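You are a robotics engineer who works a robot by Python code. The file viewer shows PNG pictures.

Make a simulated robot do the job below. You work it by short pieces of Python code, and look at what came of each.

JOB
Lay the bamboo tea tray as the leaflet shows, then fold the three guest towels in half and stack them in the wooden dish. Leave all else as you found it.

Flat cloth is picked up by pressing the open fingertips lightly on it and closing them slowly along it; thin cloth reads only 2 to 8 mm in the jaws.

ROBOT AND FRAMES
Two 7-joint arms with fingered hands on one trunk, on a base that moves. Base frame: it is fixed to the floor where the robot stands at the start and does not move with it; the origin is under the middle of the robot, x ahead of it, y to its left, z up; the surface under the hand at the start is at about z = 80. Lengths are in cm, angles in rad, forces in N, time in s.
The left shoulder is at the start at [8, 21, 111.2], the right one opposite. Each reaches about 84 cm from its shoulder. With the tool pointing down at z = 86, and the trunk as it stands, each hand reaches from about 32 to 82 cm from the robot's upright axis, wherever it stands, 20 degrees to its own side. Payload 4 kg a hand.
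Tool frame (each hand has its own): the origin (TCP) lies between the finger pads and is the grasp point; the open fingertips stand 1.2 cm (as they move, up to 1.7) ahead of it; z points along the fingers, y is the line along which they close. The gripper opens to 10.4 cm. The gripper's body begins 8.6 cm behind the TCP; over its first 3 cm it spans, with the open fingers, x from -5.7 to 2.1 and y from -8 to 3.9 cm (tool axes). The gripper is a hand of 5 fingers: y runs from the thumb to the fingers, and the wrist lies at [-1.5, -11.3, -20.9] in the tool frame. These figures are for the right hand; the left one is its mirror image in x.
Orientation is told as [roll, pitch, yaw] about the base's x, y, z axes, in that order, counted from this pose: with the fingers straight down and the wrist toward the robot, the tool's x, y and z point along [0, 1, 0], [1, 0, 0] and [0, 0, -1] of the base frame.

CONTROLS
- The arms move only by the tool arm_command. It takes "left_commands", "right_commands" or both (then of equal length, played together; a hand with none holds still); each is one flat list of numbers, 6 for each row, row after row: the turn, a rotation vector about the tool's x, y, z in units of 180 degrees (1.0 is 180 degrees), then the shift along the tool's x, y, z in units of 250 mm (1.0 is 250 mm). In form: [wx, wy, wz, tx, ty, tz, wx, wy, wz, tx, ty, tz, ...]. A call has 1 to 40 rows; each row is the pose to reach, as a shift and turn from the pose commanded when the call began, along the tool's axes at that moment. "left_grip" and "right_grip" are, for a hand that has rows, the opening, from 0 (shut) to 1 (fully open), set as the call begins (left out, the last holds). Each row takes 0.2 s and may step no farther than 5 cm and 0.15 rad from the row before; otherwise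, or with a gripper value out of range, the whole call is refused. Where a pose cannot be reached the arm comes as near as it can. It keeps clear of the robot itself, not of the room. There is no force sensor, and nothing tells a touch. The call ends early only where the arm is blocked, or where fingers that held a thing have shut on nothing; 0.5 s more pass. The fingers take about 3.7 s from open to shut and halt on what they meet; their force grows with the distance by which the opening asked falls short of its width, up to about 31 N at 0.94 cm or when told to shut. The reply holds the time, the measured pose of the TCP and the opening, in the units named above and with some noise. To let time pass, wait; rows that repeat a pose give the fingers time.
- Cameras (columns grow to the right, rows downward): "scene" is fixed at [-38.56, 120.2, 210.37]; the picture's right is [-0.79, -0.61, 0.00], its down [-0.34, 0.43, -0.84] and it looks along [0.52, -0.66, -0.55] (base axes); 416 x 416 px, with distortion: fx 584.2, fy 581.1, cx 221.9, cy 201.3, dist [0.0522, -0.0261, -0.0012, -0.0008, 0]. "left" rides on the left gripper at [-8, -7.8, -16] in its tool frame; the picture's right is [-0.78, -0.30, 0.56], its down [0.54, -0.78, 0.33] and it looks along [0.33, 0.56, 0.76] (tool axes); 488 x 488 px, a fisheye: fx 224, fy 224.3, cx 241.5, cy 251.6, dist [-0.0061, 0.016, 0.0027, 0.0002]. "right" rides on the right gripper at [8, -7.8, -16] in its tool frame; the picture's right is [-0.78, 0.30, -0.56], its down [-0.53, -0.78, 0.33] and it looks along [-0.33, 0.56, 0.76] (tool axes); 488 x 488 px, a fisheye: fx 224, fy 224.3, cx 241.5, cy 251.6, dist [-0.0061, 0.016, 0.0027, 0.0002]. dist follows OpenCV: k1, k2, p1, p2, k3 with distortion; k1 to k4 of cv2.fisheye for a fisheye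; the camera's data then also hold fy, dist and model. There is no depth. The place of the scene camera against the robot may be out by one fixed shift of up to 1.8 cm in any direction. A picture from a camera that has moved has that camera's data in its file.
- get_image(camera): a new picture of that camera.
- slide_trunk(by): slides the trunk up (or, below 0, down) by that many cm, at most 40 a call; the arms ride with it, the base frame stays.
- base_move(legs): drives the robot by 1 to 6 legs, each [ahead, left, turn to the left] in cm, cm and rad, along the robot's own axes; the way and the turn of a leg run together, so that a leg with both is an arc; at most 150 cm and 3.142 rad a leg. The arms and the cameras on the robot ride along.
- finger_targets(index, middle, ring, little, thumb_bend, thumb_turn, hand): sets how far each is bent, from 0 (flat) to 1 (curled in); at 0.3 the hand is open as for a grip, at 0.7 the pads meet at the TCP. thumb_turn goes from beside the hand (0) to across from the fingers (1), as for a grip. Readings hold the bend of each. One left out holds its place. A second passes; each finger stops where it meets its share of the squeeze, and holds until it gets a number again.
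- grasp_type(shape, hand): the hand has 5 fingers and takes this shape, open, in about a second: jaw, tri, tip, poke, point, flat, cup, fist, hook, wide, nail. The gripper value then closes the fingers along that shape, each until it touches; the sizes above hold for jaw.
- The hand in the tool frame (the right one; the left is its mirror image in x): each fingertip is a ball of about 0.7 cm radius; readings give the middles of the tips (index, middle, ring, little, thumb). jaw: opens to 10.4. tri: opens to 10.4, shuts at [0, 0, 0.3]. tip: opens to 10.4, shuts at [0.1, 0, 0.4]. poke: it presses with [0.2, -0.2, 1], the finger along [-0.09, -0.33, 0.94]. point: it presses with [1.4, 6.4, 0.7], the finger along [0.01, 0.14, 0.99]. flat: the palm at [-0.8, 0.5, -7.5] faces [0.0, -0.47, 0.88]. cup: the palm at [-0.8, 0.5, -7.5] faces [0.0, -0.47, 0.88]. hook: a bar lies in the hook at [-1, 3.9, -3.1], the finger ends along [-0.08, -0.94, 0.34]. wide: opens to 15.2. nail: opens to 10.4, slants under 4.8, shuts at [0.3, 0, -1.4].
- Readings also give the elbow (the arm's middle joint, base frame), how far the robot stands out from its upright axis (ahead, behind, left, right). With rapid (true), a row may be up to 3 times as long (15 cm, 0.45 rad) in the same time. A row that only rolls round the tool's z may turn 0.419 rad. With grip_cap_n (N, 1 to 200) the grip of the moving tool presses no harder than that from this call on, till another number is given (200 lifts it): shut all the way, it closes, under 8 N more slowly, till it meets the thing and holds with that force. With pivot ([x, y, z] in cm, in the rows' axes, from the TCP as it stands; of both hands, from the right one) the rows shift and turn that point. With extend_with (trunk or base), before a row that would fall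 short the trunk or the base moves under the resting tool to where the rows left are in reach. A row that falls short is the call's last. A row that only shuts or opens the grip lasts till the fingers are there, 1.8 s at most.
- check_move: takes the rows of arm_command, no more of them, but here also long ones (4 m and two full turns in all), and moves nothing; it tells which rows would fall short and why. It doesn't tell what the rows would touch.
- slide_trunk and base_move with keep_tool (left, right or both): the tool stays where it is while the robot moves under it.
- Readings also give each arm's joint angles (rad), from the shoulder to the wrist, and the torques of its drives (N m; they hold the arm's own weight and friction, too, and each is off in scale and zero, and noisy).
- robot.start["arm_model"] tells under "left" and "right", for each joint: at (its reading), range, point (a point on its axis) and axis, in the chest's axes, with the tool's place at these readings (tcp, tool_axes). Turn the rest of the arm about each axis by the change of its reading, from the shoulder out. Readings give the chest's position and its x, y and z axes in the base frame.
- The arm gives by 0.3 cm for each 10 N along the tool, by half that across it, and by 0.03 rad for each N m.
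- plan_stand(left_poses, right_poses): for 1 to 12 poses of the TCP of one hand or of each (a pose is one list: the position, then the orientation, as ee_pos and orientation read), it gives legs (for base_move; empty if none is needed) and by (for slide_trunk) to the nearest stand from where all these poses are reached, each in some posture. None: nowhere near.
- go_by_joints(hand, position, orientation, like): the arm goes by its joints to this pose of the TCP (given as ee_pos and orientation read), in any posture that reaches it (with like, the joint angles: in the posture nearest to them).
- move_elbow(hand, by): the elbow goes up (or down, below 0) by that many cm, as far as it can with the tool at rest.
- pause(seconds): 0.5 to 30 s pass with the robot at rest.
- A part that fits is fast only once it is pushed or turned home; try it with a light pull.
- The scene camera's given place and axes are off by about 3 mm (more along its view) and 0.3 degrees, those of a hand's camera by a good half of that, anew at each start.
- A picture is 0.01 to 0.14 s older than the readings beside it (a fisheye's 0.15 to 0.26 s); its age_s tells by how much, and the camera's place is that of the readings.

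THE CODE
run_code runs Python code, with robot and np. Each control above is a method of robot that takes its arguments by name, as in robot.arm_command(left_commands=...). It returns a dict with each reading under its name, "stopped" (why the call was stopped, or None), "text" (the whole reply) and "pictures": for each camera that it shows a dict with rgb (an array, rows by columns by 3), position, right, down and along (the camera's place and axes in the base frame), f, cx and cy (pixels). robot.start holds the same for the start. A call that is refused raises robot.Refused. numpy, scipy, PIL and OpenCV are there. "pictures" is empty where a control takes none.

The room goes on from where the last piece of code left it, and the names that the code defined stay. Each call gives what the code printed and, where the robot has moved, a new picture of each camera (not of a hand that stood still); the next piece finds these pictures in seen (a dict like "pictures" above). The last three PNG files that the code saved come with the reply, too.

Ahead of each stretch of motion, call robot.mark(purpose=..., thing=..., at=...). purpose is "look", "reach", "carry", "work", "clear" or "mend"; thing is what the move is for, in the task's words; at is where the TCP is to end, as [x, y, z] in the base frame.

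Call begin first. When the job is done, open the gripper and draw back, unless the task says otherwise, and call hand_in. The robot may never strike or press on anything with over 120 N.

Request:
begin()

```text
The code runs in /workdir/runs/start0.
t: 0.0
left_ee_pos: [42.49, -5.28, 98.22]
left_orientation: [0.002, 0.0, -0.002]
left_finger_gap: 10.36
left_shape: jaw
left_bend: [0.3, 0.3, 0.3, 0.3, 0.3, 0.97]
left_fingertips: [[-0.6, 5.83, 0.33], [1.08, 5.89, 0.36], [2.83, 6.09, -0.05], [4.28, 5.7, -1.94], [0.07, -5.89, 0.17]]
left_joint angles: [-1.431, 1.143, 0.803, 1.784, -1.168, -1.707, -0.01]
left_joint torques: [-0.73, 11.0, -3.87, 2.04, -0.06, 0.82, -0.05]
left_elbow: [10.3, -5.7, 97.5]
right_ee_pos: [38.91, -46.39, 104.42]
right_orientation: [0.002, 0.002, 0.0]
right_finger_gap: 10.36
right_shape: jaw
right_bend: [0.3, 0.3, 0.3, 0.3, 0.3, 0.97]
right_fingertips: [[0.63, 5.74, 0.26], [-1.12, 5.89, 0.45], [-2.8, 5.93, -0.09], [-4.23, 5.7, -1.86], [0.06, -5.89, 0.17]]
right_joint angles: [1.573, 1.375, -0.791, 1.728, 1.435, -1.716, 0.017]
right_joint torques: [0.44, 12.2, 3.58, -0.28, -0.11, 1.0, 0.01]
right_elbow: [6.5, -50.2, 104.0]
trunk travel left (down, up): [-48.7, 35.3]
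robot x, y, heading: [0.04, -0.21, -0.004]
stands out: [50.0, 27.0, 28.0, 56.0]
chest position: [0.18, -0.24, 111.18]
chest axes: [[1.0, 0.0, -0.0016], [0.0, 1.0, 0.0022], [0.0016, -0.0022, 1.0]]
at 0 s; pictures: scene, right, left
```

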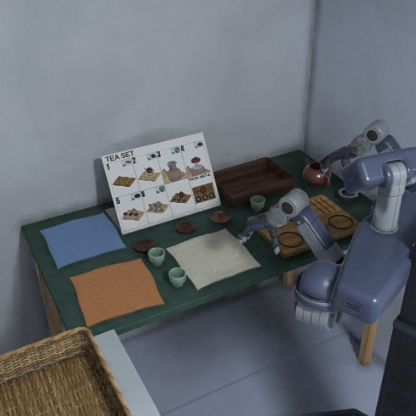

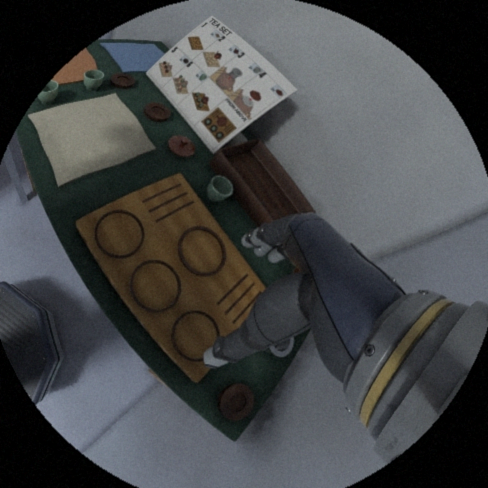

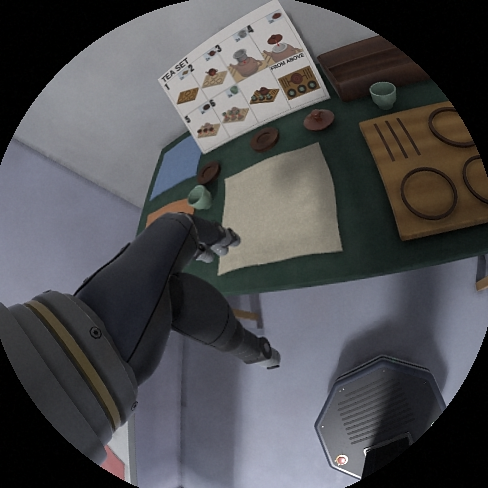

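```python
from PIL import Image
import cv2, json
print(robot.start.keys())
P=robot.start['pictures']
for k,v in P.items():
    print(k,{a:(b if a!='rgb' else b.shape) for a,b in v.items()})
def save(img,name,box=None,s=3):
    im=Image.fromarray(np.asarray(img).astype(np.uint8))
    if box: im=im.crop(box)
    im=im.resize((int(im.width*s),int(im.height*s)),Image.LANCZOS)
    im.save(name)
save(P['scene']['rgb'],'a.png',(10,110,416,350),3.5)
save(P['left']['rgb'],'b.png',(150,0,340,160),7)
save(P['right']['rgb'],'c.png',(0,0,340,450),3)
print(robot.start['arm_model'])
print([m for m in dir(robot) if not m.startswith('_')])
```

```text
dict_keys(['stopped', 'text', 't', 'left_ee_pos', 'left_orientation', 'left_finger_gap', 'left_shape', 'left_bend', 'left_fingertips', 'left_joint angles', 'left_joint torques', 'left_elbow', 'right_ee_pos', 'right_orientation', 'right_finger_gap', 'right_shape', 'right_bend', 'right_fingertips', 'right_joint angles', 'right_joint torques', 'right_elbow', 'trunk travel left (down, up)', 'robot x, y, heading', 'stands out', 'chest position', 'chest axes', 'pictures', 'arm_model'])
scene {'position': array([-38.56, 120.2 , 210.37]), 'right': array([-0.7889, -0.6145,  0.    ]), 'down': array([-0.3351,  0.4302, -0.8382]), 'along': array([ 0.5151, -0.6612, -0.5454]), 'f': 584.2, 'cx': 221.9, 'cy': 201.3, 'fy': 581.1, 'dist': array([ 0.0522, -0.0261, -0.0012, -0.0008,  0.    ]), 'model': 'radial', 'age_s': 0.11, 'rgb': (416, 416, 3)}
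right {'position': array([ 31.23, -38.36, 120.4 ]), 'right': array([ 0.2981, -0.7759,  0.5559]), 'down': array([-0.7764, -0.5359, -0.3317]), 'along': array([ 0.5554, -0.3328, -0.7621]), 'f': 224.0, 'cx': 241.5, 'cy': 251.6, 'fy': 224.3, 'dist': array([-0.0061,  0.016 ,  0.0027,  0.0002]), 'model': 'fisheye', 'age_s': 0.215, 'rgb': (488, 488, 3)}
left {'position': array([ 34.69, -13.35, 114.25]), 'right': array([-0.2967, -0.7753, -0.5575]), 'down': array([-0.7765,  0.5357, -0.3318]), 'along': array([ 0.5559,  0.3345, -0.761 ]), 'f': 224.0, 'cx': 241.5, 'cy': 251.6, 'fy': 224.3, 'dist': array([-0.0061,  0.016 ,  0.0027,  0.0002]), 'model': 'fisheye', 'age_s': 0.184, 'rgb': (488, 488, 3)}
{'left': {'at': [-1.43204, 1.14354, 0.80268, 1.78442, -1.16832, -1.70693, -0.01134], 'range': [[-1.8675, 1.8675], [-1.15192, 2.16421], [-2.56563, 2.56563], [0.03491, 2.56563], [-2.86234, 2.86234], [-2.00713, 2.00713], [-3.00197, 3.00197]], 'point': [[7.81, 21.26, 6.98], [7.83, 21.24, -0.02], [8.96, 13.12, -3.73], [10.12, -5.46, -13.66], [16.34, -3.51, -6.34], [30.77, -3.28, 8.08], [35.0, -3.3, 2.51]], 'axis': [[-0.0016, 0.0022, 1.0], [-0.9904, -0.1384, -0.0013], [-0.1266, 0.9022, 0.4123], [-0.6479, -0.3899, 0.6544], [-0.7072, -0.0113, -0.7069], [0.0066, -0.9999, 0.0094], [-0.6045, 0.0035, 0.7966]], 'slides': [False, False, False, False, False, False, False], 'tcp': [42.18, -4.86, -12.8], 'tool_axes': [[0.0025, 1.0, -0.0025], [1.0, -0.0025, 0.0033], [0.0033, -0.0025, -1.0]]}, 'right': {'at': [1.57237, 1.37549, -0.79116, 1.72805, 1.43518, -1.71618, 0.01728], 'range': [[-1.8675, 1.8675], [-1.15192, 2.16421], [-2.56563, 2.56563], [0.03491, 2.56563], [-2.86234, 2.86234], [-2.00713, 2.00713], [-3.00197, 3.00197]], 'point': [[7.81, -20.74, 7.07], [7.83, -20.76, 0.07], [7.81, -29.59, -1.66], [6.37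, -49.93, -7.07], [12.88, -47.76, -0.07], [27.19, -47.37, 14.47], [31.41, -47.39, 8.89]], 'axis': [[0.0016, -0.0022, -1.0], [-1.0, 0.0015, -0.0016], [-0.0012, -0.9814, -0.192], [-0.7043, -0.1354, 0.6968], [0.7013, 0.0193, 0.7126], [0.0137, -0.9998, 0.0136], [0.6036, -0.0026, -0.7973]], 'slides': [False, False, False, False, False, False, False], 'tcp': [38.58, -45.94, -6.44], 'tool_axes': [[0.0001, 1.0, -0.0032], [1.0, -0.0001, 0.0022], [0.0022, -0.0032, -1.0]]}}
['Refused', 'start']
at 0 s; pictures: a.png, b.png, c.png
```

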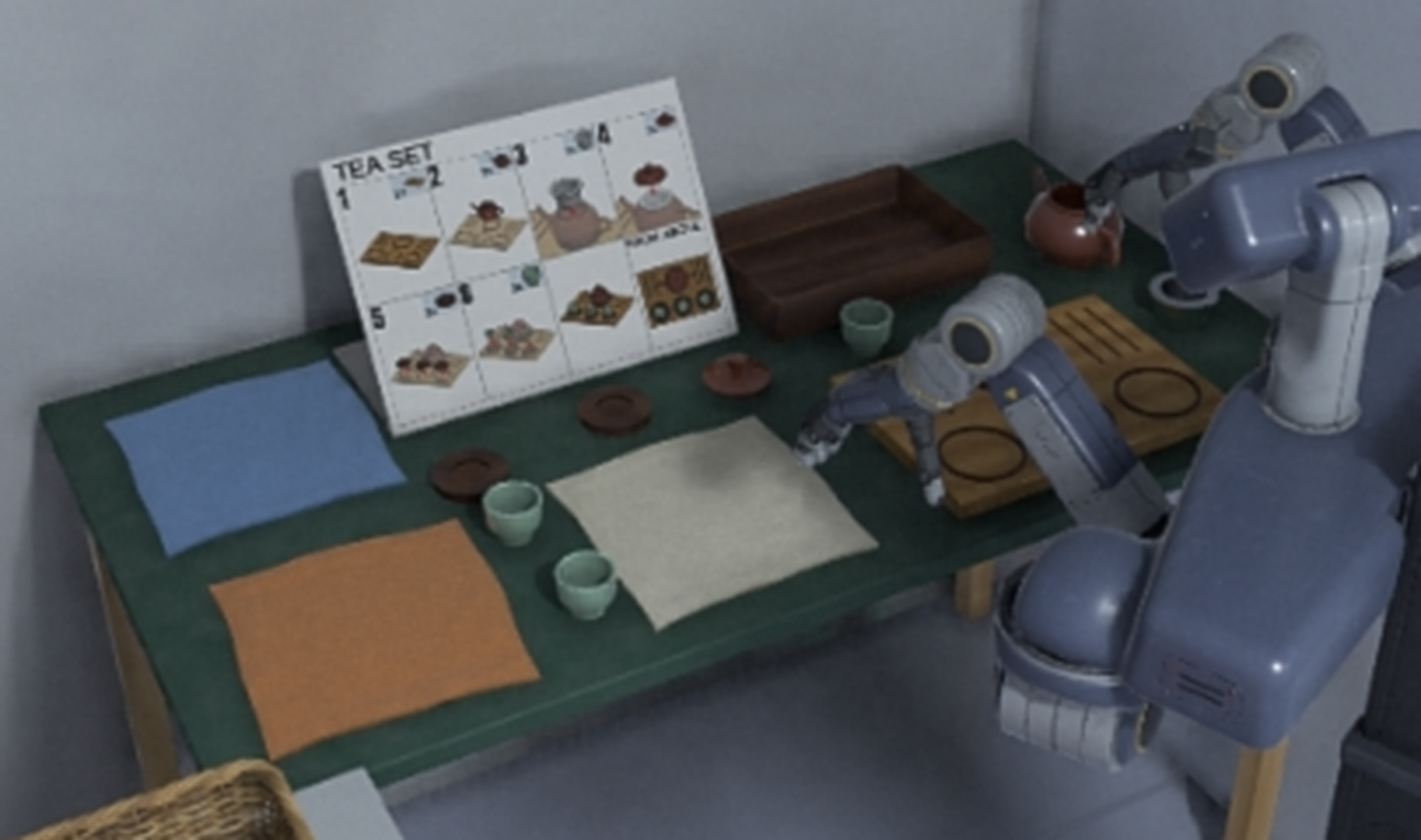

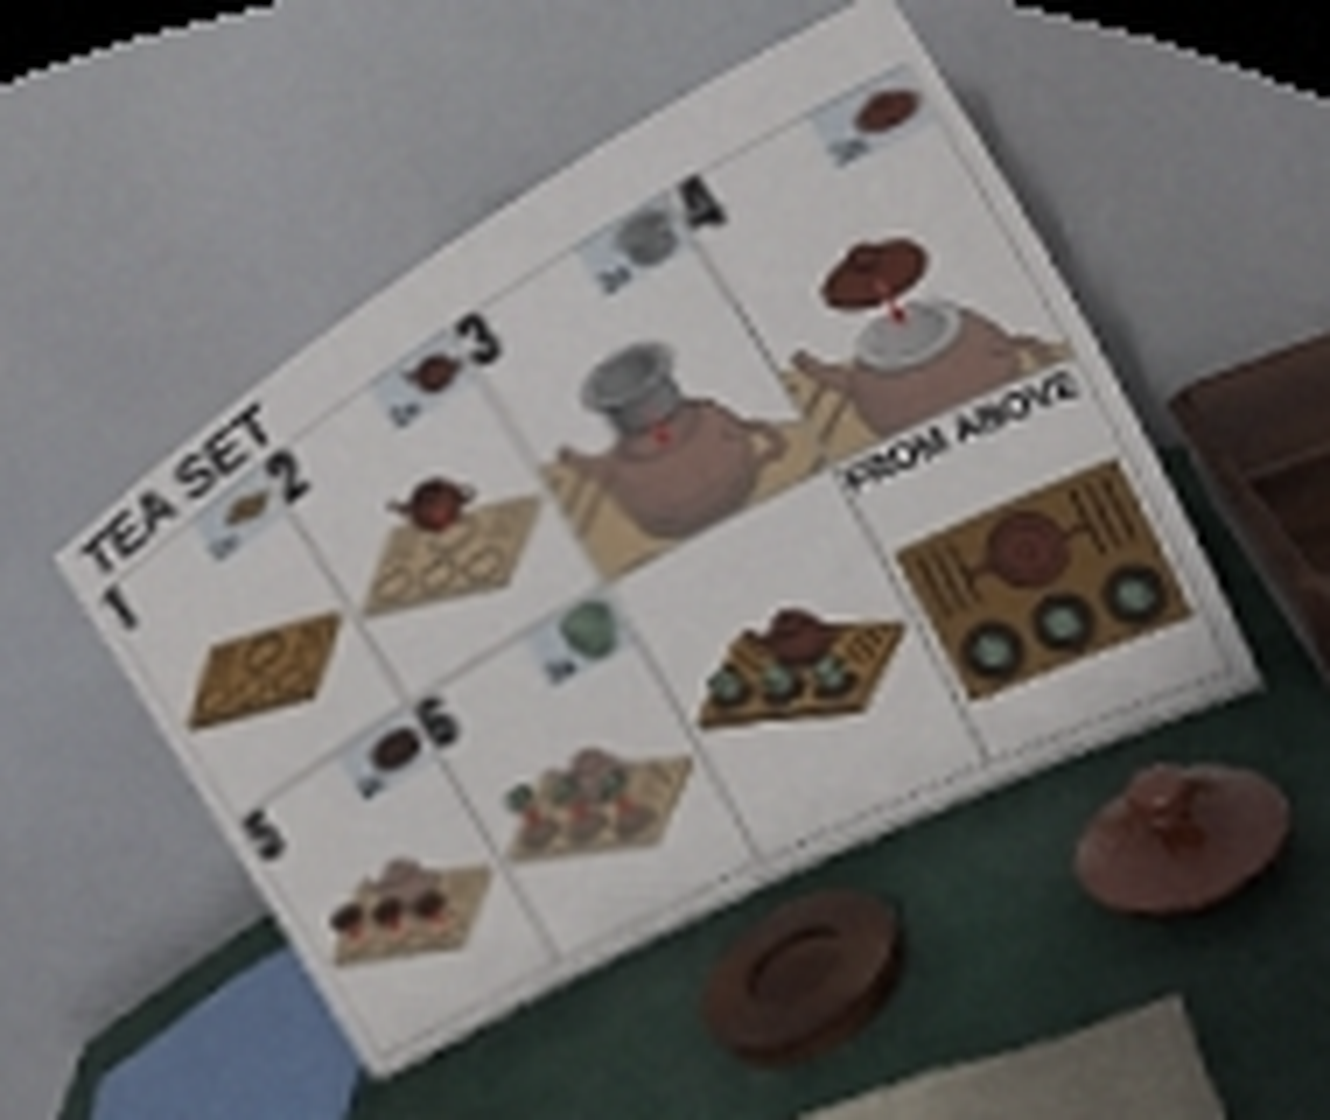

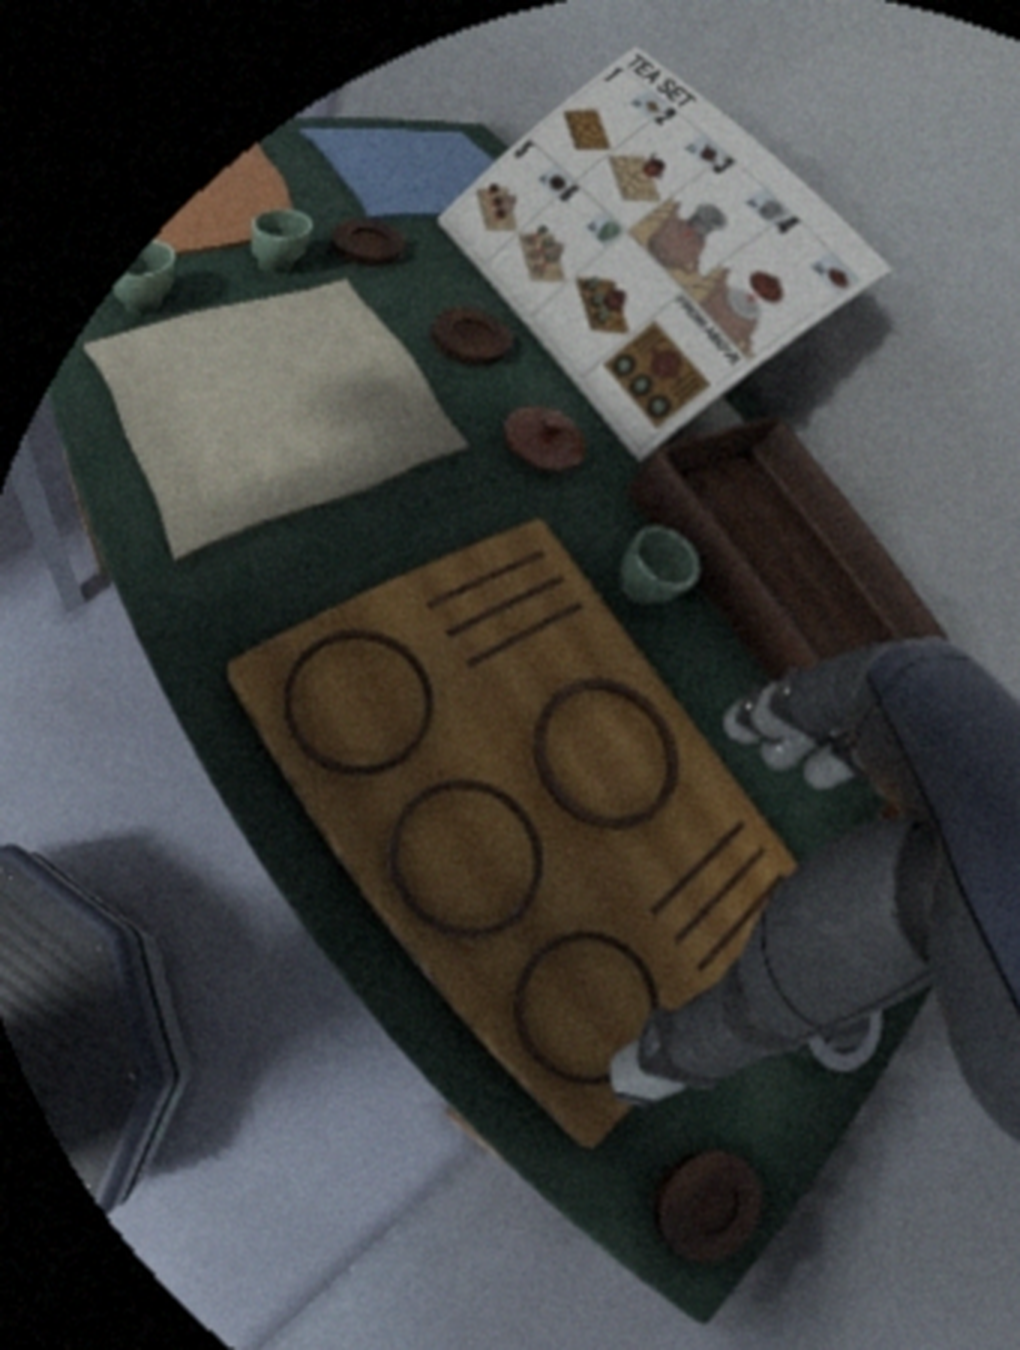

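```python
from scipy.spatial.transform import Rotation as Rot
def proj(c,X):
    X=np.atleast_2d(np.asarray(X,float)); d=X-c['position']
    x=d@c['right']; y=d@c['down']; z=d@c['along']
    k=c['dist']
    if c['model']=='fisheye':
        r=np.hypot(x,y); th=np.arctan2(r,z); t2=th*th
        td=th*(1+k[0]*t2+k[1]*t2**2+k[2]*t2**3+k[3]*t2**4)
        s=td/np.maximum(r,1e-9)
        return np.stack([c['f']*x*s+c['cx'],c['fy']*y*s+c['cy']],-1)
    a=x/z;b=y/z;r2=a*a+b*b
    f=1+k[0]*r2+k[1]*r2**2+k[4]*r2**3
    a2=a*f+2*k[2]*a*b+k[3]*(r2+2*a*a); b2=b*f+k[2]*(r2+2*b*b)+2*k[3]*a*b
    return np.stack([c['f']*a2+c['cx'],c['fy']*b2+c['cy']],-1)
def ray(c,uv):
    uv=np.atleast_2d(np.asarray(uv,float)); k=c['dist']
    a=(uv[:,0]-c['cx'])/c['f']; b=(uv[:,1]-c['cy'])/c['fy']
    if c['model']=='fisheye':
        td=np.hypot(a,b); th=td.copy()
        for i in range(30):
            t2=th*th; th=td/(1+k[0]*t2+k[1]*t2**2+k[2]*t2**3+k[3]*t2**4)
        s=np.sin(th)/np.maximum(td,1e-9); d=np.stack([a*s,b*s,np.cos(th)],-1)
    else:
        K=np.array([[c['f'],0,c['cx']],[0,c['fy'],c['cy']],[0,0,1]])
        p=cv2.undistortPoints(uv.reshape(-1,1,2),K,np.array(k)).reshape(-1,2)
        d=np.c_[p,np.ones(len(p))]; d/=np.linalg.norm(d,axis=1)[:,None]
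    return d@np.array([c['right'],c['down'],c['along']])
def onz(c,uv,z):
    d=ray(c,uv); t=(z-c['position'][2])/d[:,2]
    return c['position']+d*t[:,None]
def tri(obs):
    A=np.zeros((3,3));b=np.zeros(3);L=[]
    for c,uv in obs:
        d=ray(c,uv)[0];M=np.eye(3)-np.outer(d,d);A+=M;b+=M@c['position'];L.append((M,c['position']))
    X=np.linalg.solve(A,b)
    return X,[round(float(np.linalg.norm(M@(X-p))),2) for M,p in L]
def grab(cam,n=6):
    ims=[];ps=[]
    for i in range(n):
        r=robot.get_image(camera=cam); c=r['pictures'][cam]; ims.append(c['rgb'].astype(float)); ps.append(c)
    c=dict(c); c['rgb']=np.mean(ims,0)
    for k in ['position','right','down','along']: c[k]=np.mean([p[k] for p in ps],0)
    return c
def gam(im,g): return 255*(np.clip(im,0,255)/255.)**g
def ortho(c,xr,yr,z,s=10,name=None,grid=5,g=0.75,marks=None):
    xs=np.arange(xr[1],xr[0],-1/s); ys=np.arange(yr[1],yr[0],-1/s)
    Y,X=np.meshgrid(ys,xs); uv=proj(c,np.stack([X.ravel(),Y.ravel(),np.full(X.size,z)],-1)).reshape(X.shape+(2,)).astype(np.float32)
    im=cv2.remap(gam(c['rgb'],g).astype(np.float32),uv[...,0],uv[...,1],cv2.INTER_CUBIC)
    im=np.ascontiguousarray(np.clip(im,0,255).astype(np.uint8))
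    if grid:
        ov=im.copy()
        for x in np.arange(np.ceil(xr[0]/grid)*grid,xr[1],grid):
            r=int(round((xr[1]-x)*s)); cv2.line(ov,(0,r),(im.shape[1],r),(255,255,0),1); cv2.putText(im,'%g'%x,(2,r-2),0,0.45,(255,255,0),1);cv2.putText(ov,'%g'%x,(2,r-2),0,0.45,(255,255,0),1)
        for y in np.arange(np.ceil(yr[0]/grid)*grid,yr[1],grid):
            q=int(round((yr[1]-y)*s)); cv2.line(ov,(q,0),(q,im.shape[0]),(255,255,0),1); cv2.putText(im,'%g'%y,(q+2,12),0,0.45,(255,255,0),1);cv2.putText(ov,'%g'%y,(q+2,12),0,0.45,(255,255,0),1)
        im=cv2.addWeighted(im,0.75,ov,0.25,0)
    if name: Image.fromarray(im).save(name)
    return im
S0=grab('scene',10);L0=grab('left',10);R0=grab('right',10)
ortho(S0,(20,100),(-80,75),80,9,'a.png');ortho(L0,(20,100),(-80,75),80,9,'b.png');ortho(R0,(20,100),(-80,75),80,9,'c.png')
```

```text
at 0 s; pictures: a.png, b.png, c.png
```

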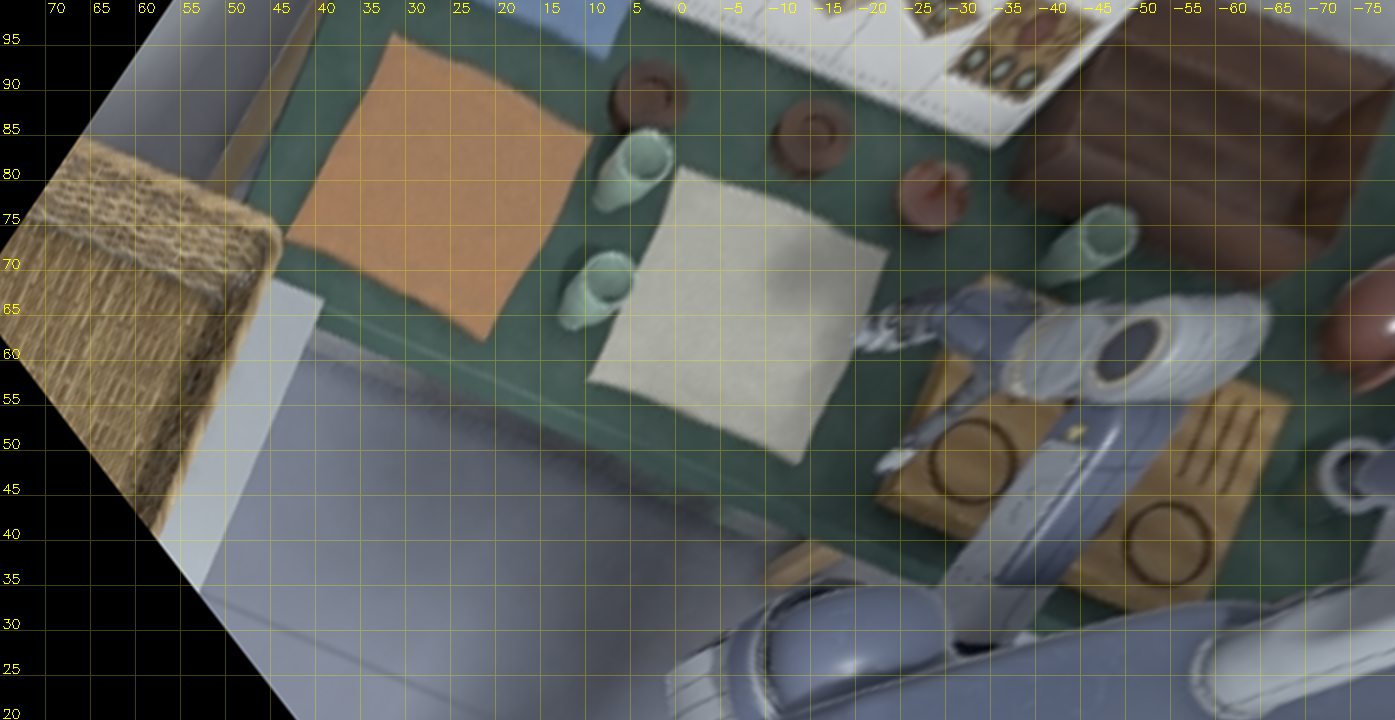

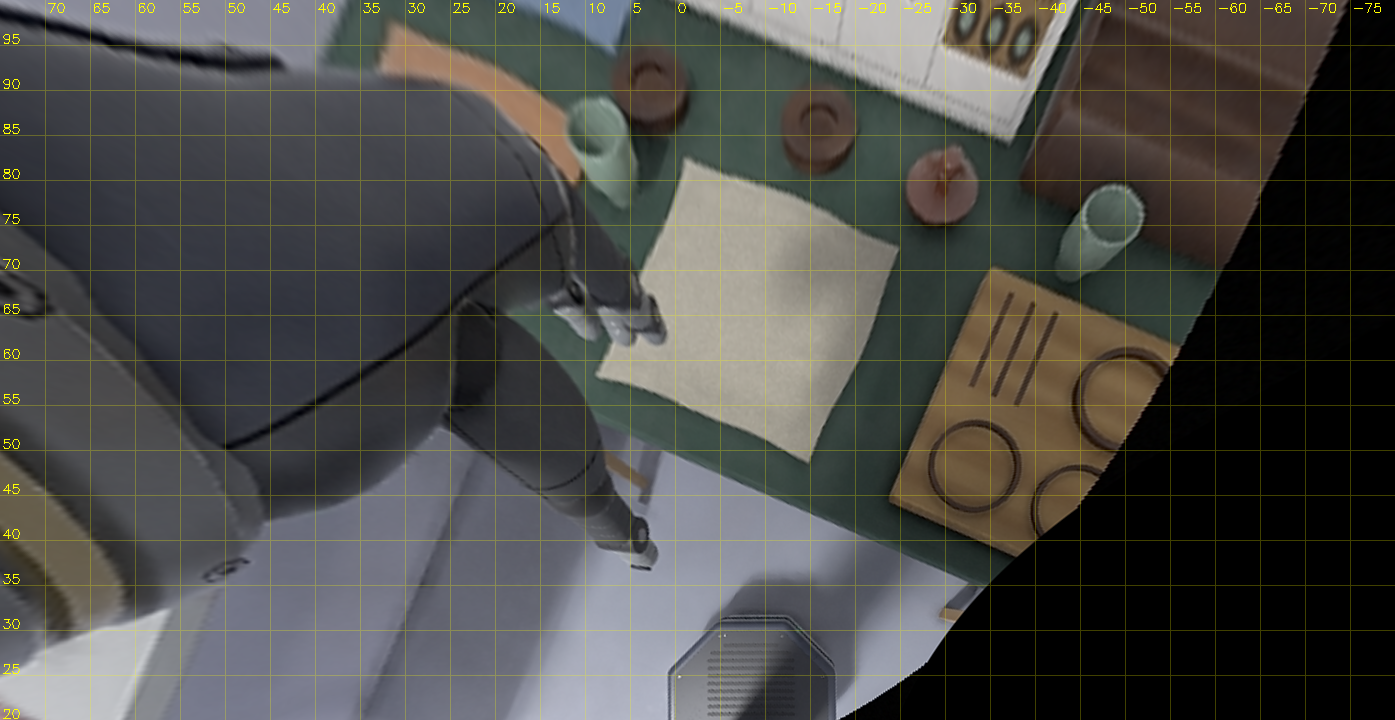

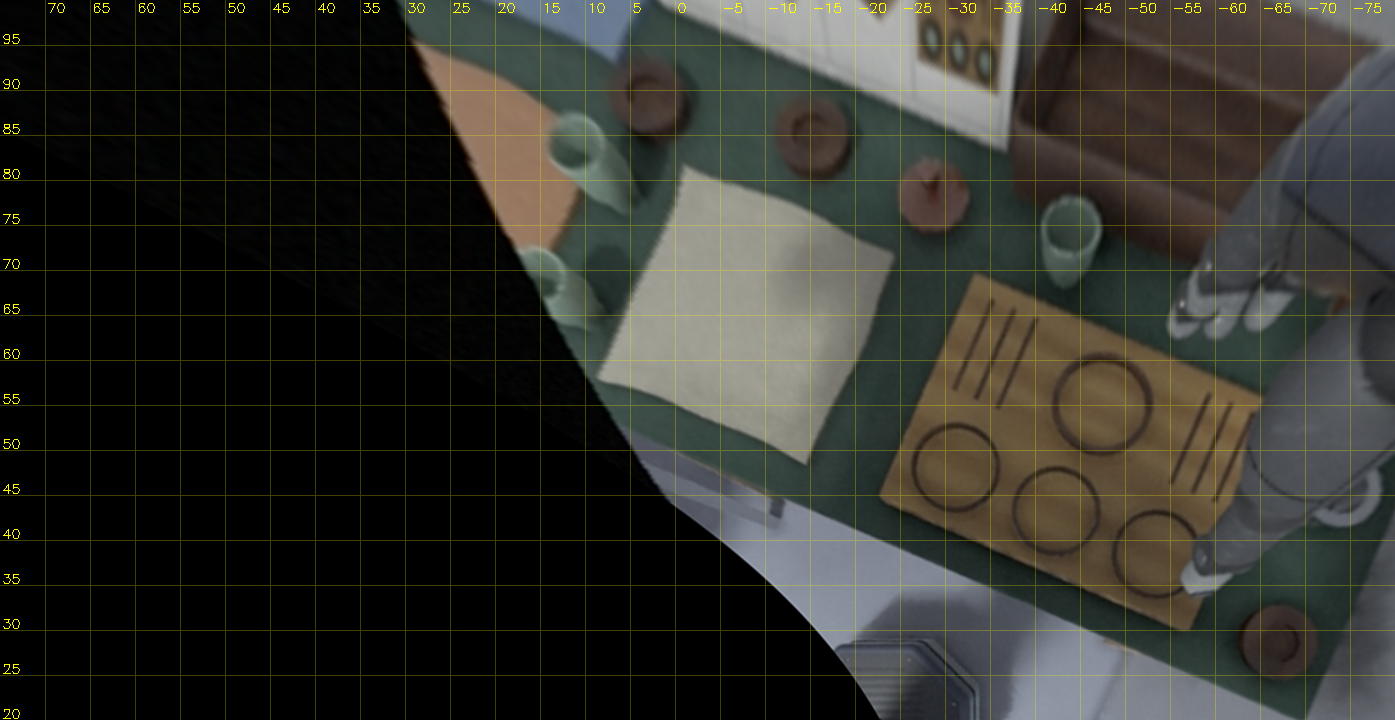

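```python
def crop(c,box,s,name,g=0.7,step=10):
    im=gam(c['rgb'],g).astype(np.float32)
    x0,y0,x1,y1=box
    us=x0+np.arange(int((x1-x0)*s))/s; vs=y0+np.arange(int((y1-y0)*s))/s
    U,V=np.meshgrid(us,vs)
    o=np.ascontiguousarray(np.clip(cv2.remap(im,U.astype(np.float32),V.astype(np.float32),cv2.INTER_CUBIC),0,255).astype(np.uint8))
    if step:
        for u in range(int(np.ceil(x0/step)*step),x1,step):
            q=int((u-x0)*s); cv2.line(o,(q,0),(q,8),(255,255,0),1); cv2.putText(o,str(u),(q+2,20),0,0.4,(255,255,0),1)
            for v in range(int(np.ceil(y0/step)*step),y1,step):
                cv2.circle(o,(q,int((v-y0)*s)),1,(255,255,0),-1)
        for v in range(int(np.ceil(y0/step)*step),y1,step):
            r=int((v-y0)*s); cv2.line(o,(0,r),(8,r),(255,255,0),1); cv2.putText(o,str(v),(10,r+4),0,0.4,(255,255,0),1)
    if name: Image.fromarray(o).save(name)
    return o
crop(S0,(205,135,385,265),7.5,'a.png')
crop(L0,(180,60,488,290),4.5,'b.png')
crop(R0,(20,60,310,450),3,'c.png')
```

```text
at 0 s; pictures: a.png, b.png, c.png
```

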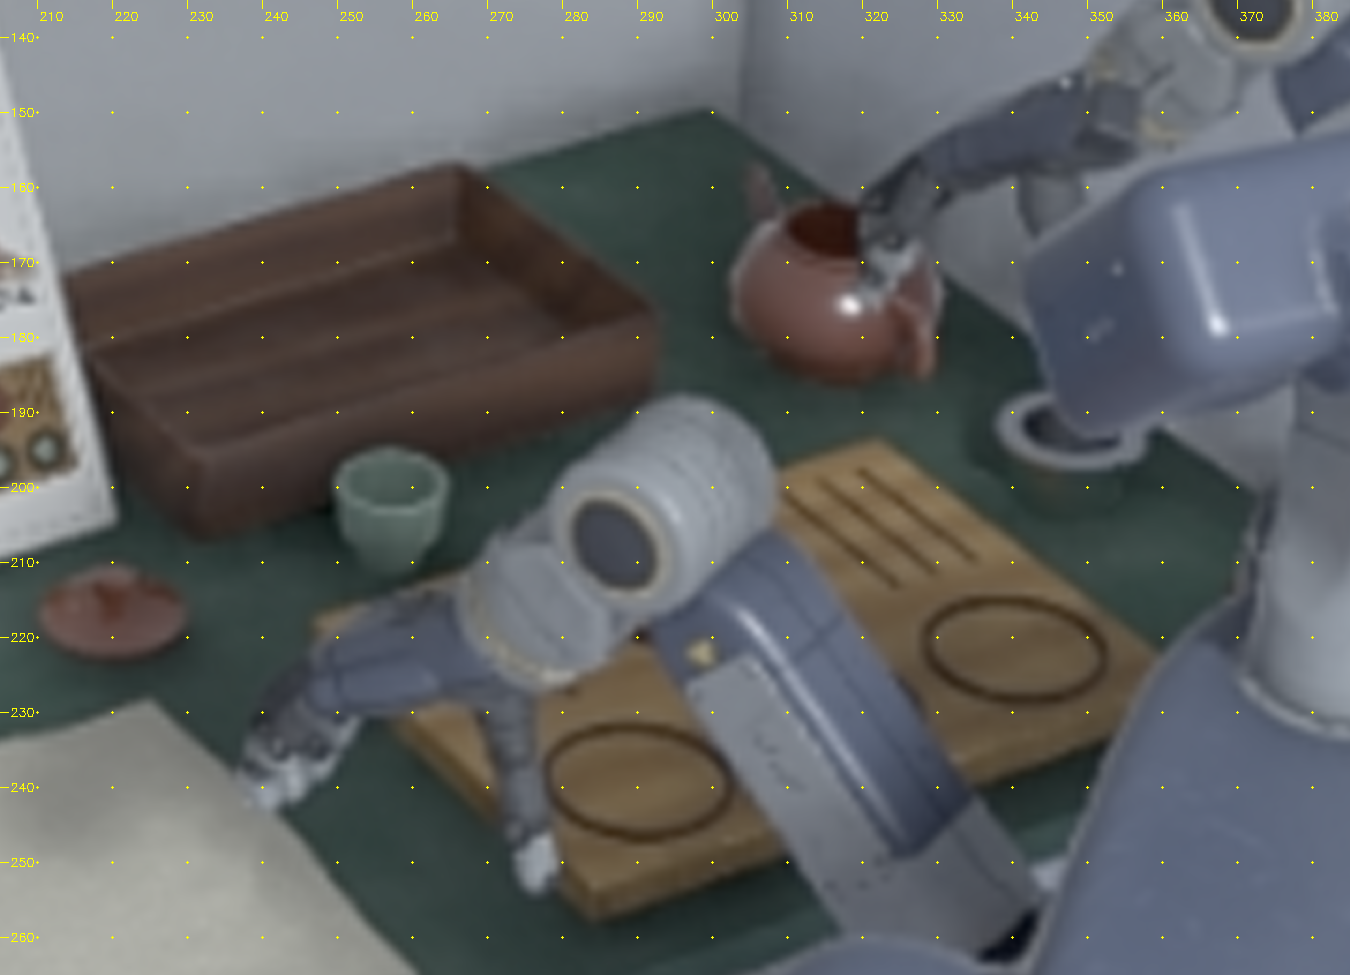

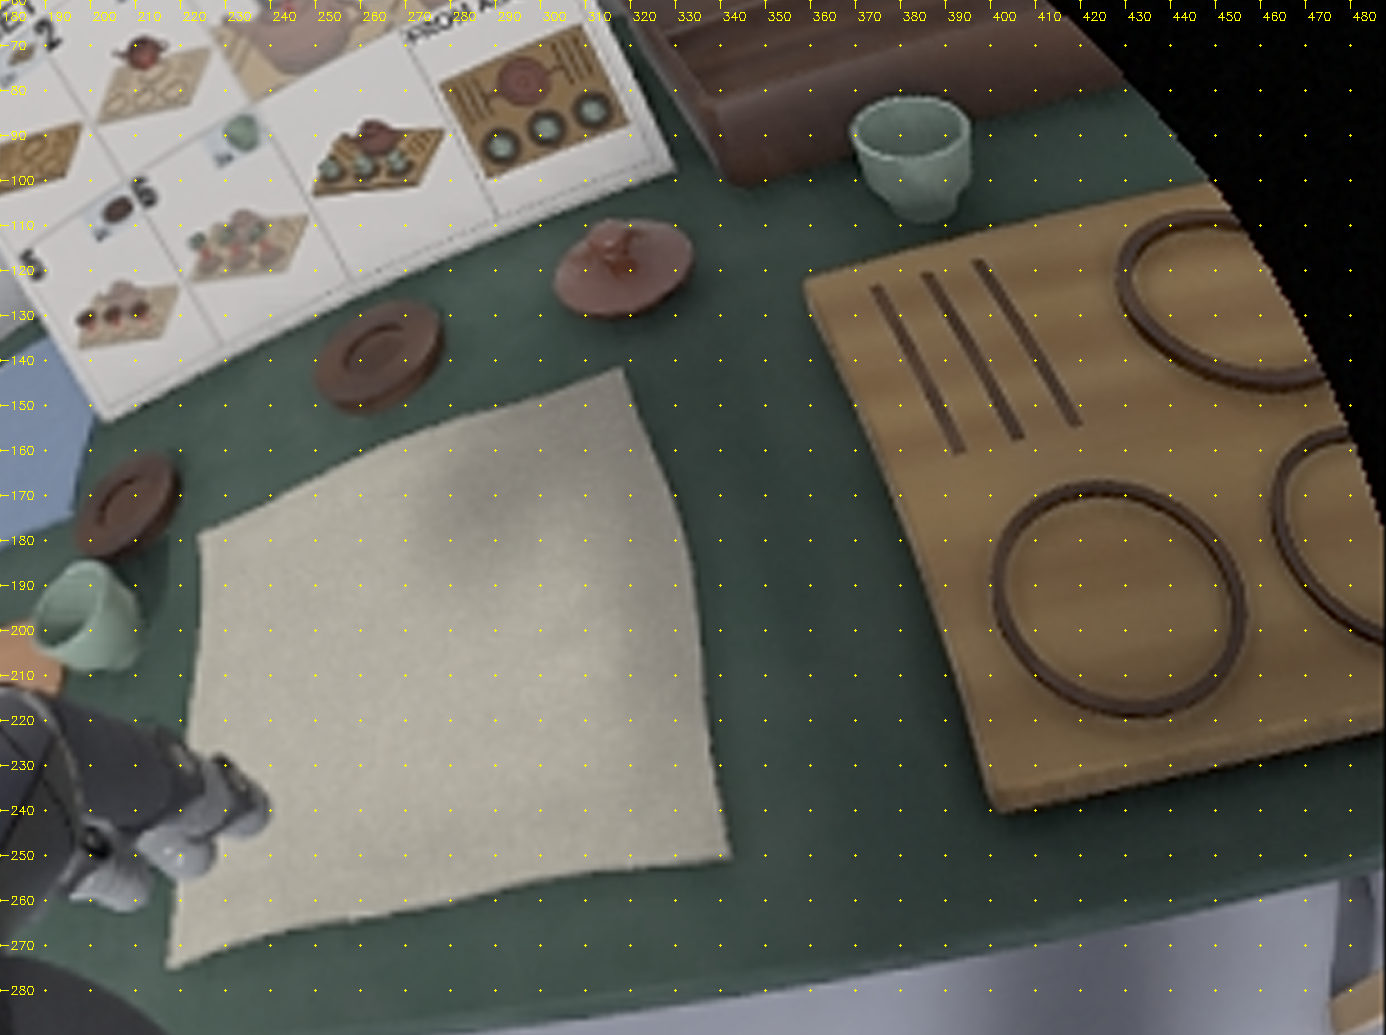

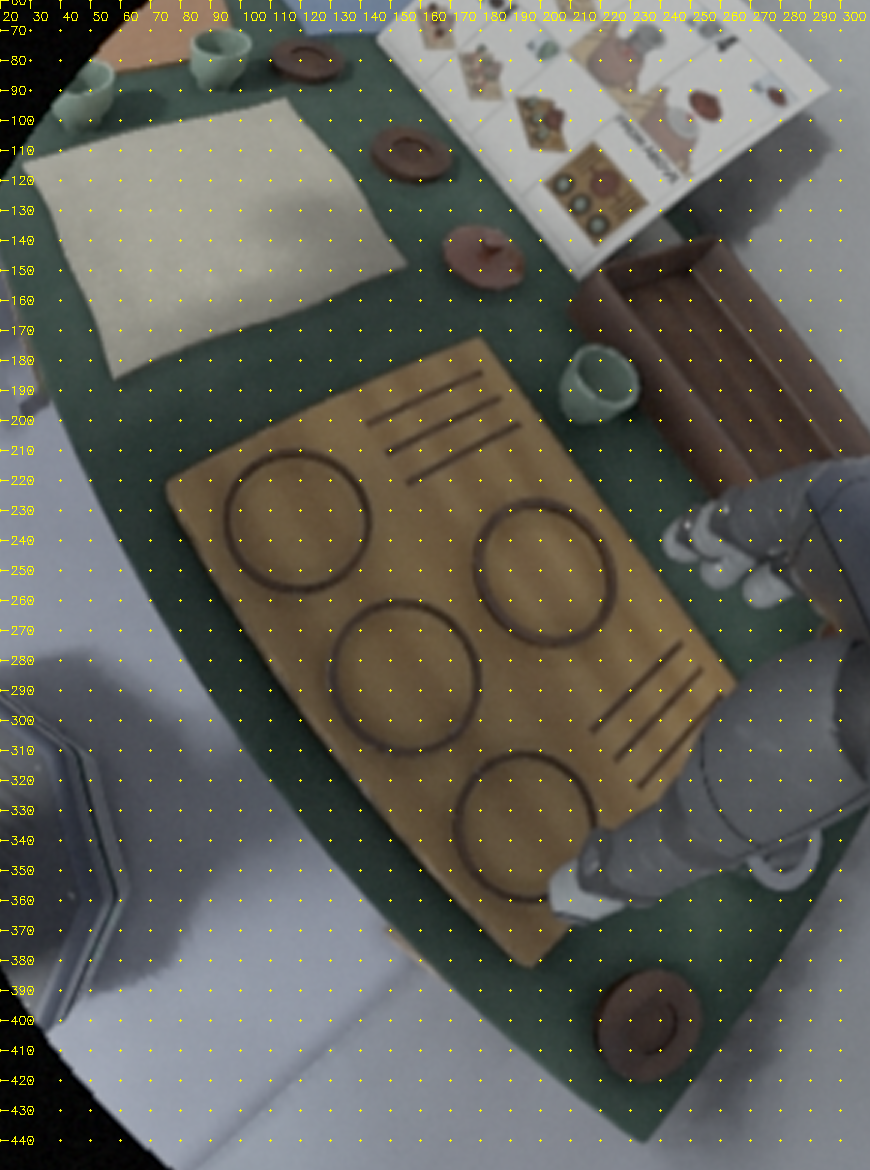

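```python
np.set_printoptions(precision=2,suppress=True,linewidth=150)
for l,r in [((318.3,141.6),(155.5,148.2)),((342.5,250.8),(57.7,186.2)),((217,275.3),(27,114.7)),((224,178.8),(115.6,92.8)),((358.5,122),(180.5,172.5)),((399.5,236),(75,221)),((374.5,123.5),(180.5,184.3)),((393.3,160.5),(142.3,201.3)),((419.5,154.5),(155.5,221.3)),((397.3,117.5),(193.3,201.5)),((330,97.8),(212.6,153)),((203.5,153.8),(145.5,73)),((316,112.5),(183.5,142.3))]:
    X,e=tri([(L0,l),(R0,r)]); print(X,e, proj(S0,X))
crop(S0,(10,120,270,345),5,'a.png')
crop(L0,(150,0,340,160),7,'b.png',g=1,step=0)
crop(R0,(140,10,300,160),7,'c.png',g=0.9,step=0)
```

```text
[ 71.1  -24.57  80.92] [0.21, 0.21] [[228.33 226.02]]
[ 48.23 -14.77  80.55] [0.04, 0.04] [[263.21 262.8 ]]
[58.09  8.8  79.99] [0.15, 0.15] [[198.48 287.89]]
[81.74 -1.25 80.22] [0.23, 0.23] [[166.3  246.36]]
[ 67.81 -33.72  82.31] [0.18, 0.18] [[249.43 215.36]]
[ 44.43 -23.3   81.79] [0.16, 0.16] [[285.8 252.3]]
[ 64.66 -35.49  82.6 ] [0.22, 0.22] [[258.75 215.54]]
[ 55.34 -31.42  82.53] [0.11, 0.11] [[272.98 229.15]]
[ 53.23 -35.95  82.66] [0.11, 0.11] [[284.39 225.34]]
[ 62.62 -40.04  82.71] [0.2, 0.2] [[269.75 211.93]]
[ 82.89 -36.66  80.63] [0.17, 0.17] [[223.32 202.7 ]]
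[99.7   1.56 80.48] [0.27, 0.27] [[125.9  231.63]]
[ 76.61 -29.04  83.26] [0.51, 0.51] [[224.08 210.87]]
at 0 s; pictures: a.png, b.png, c.png
```

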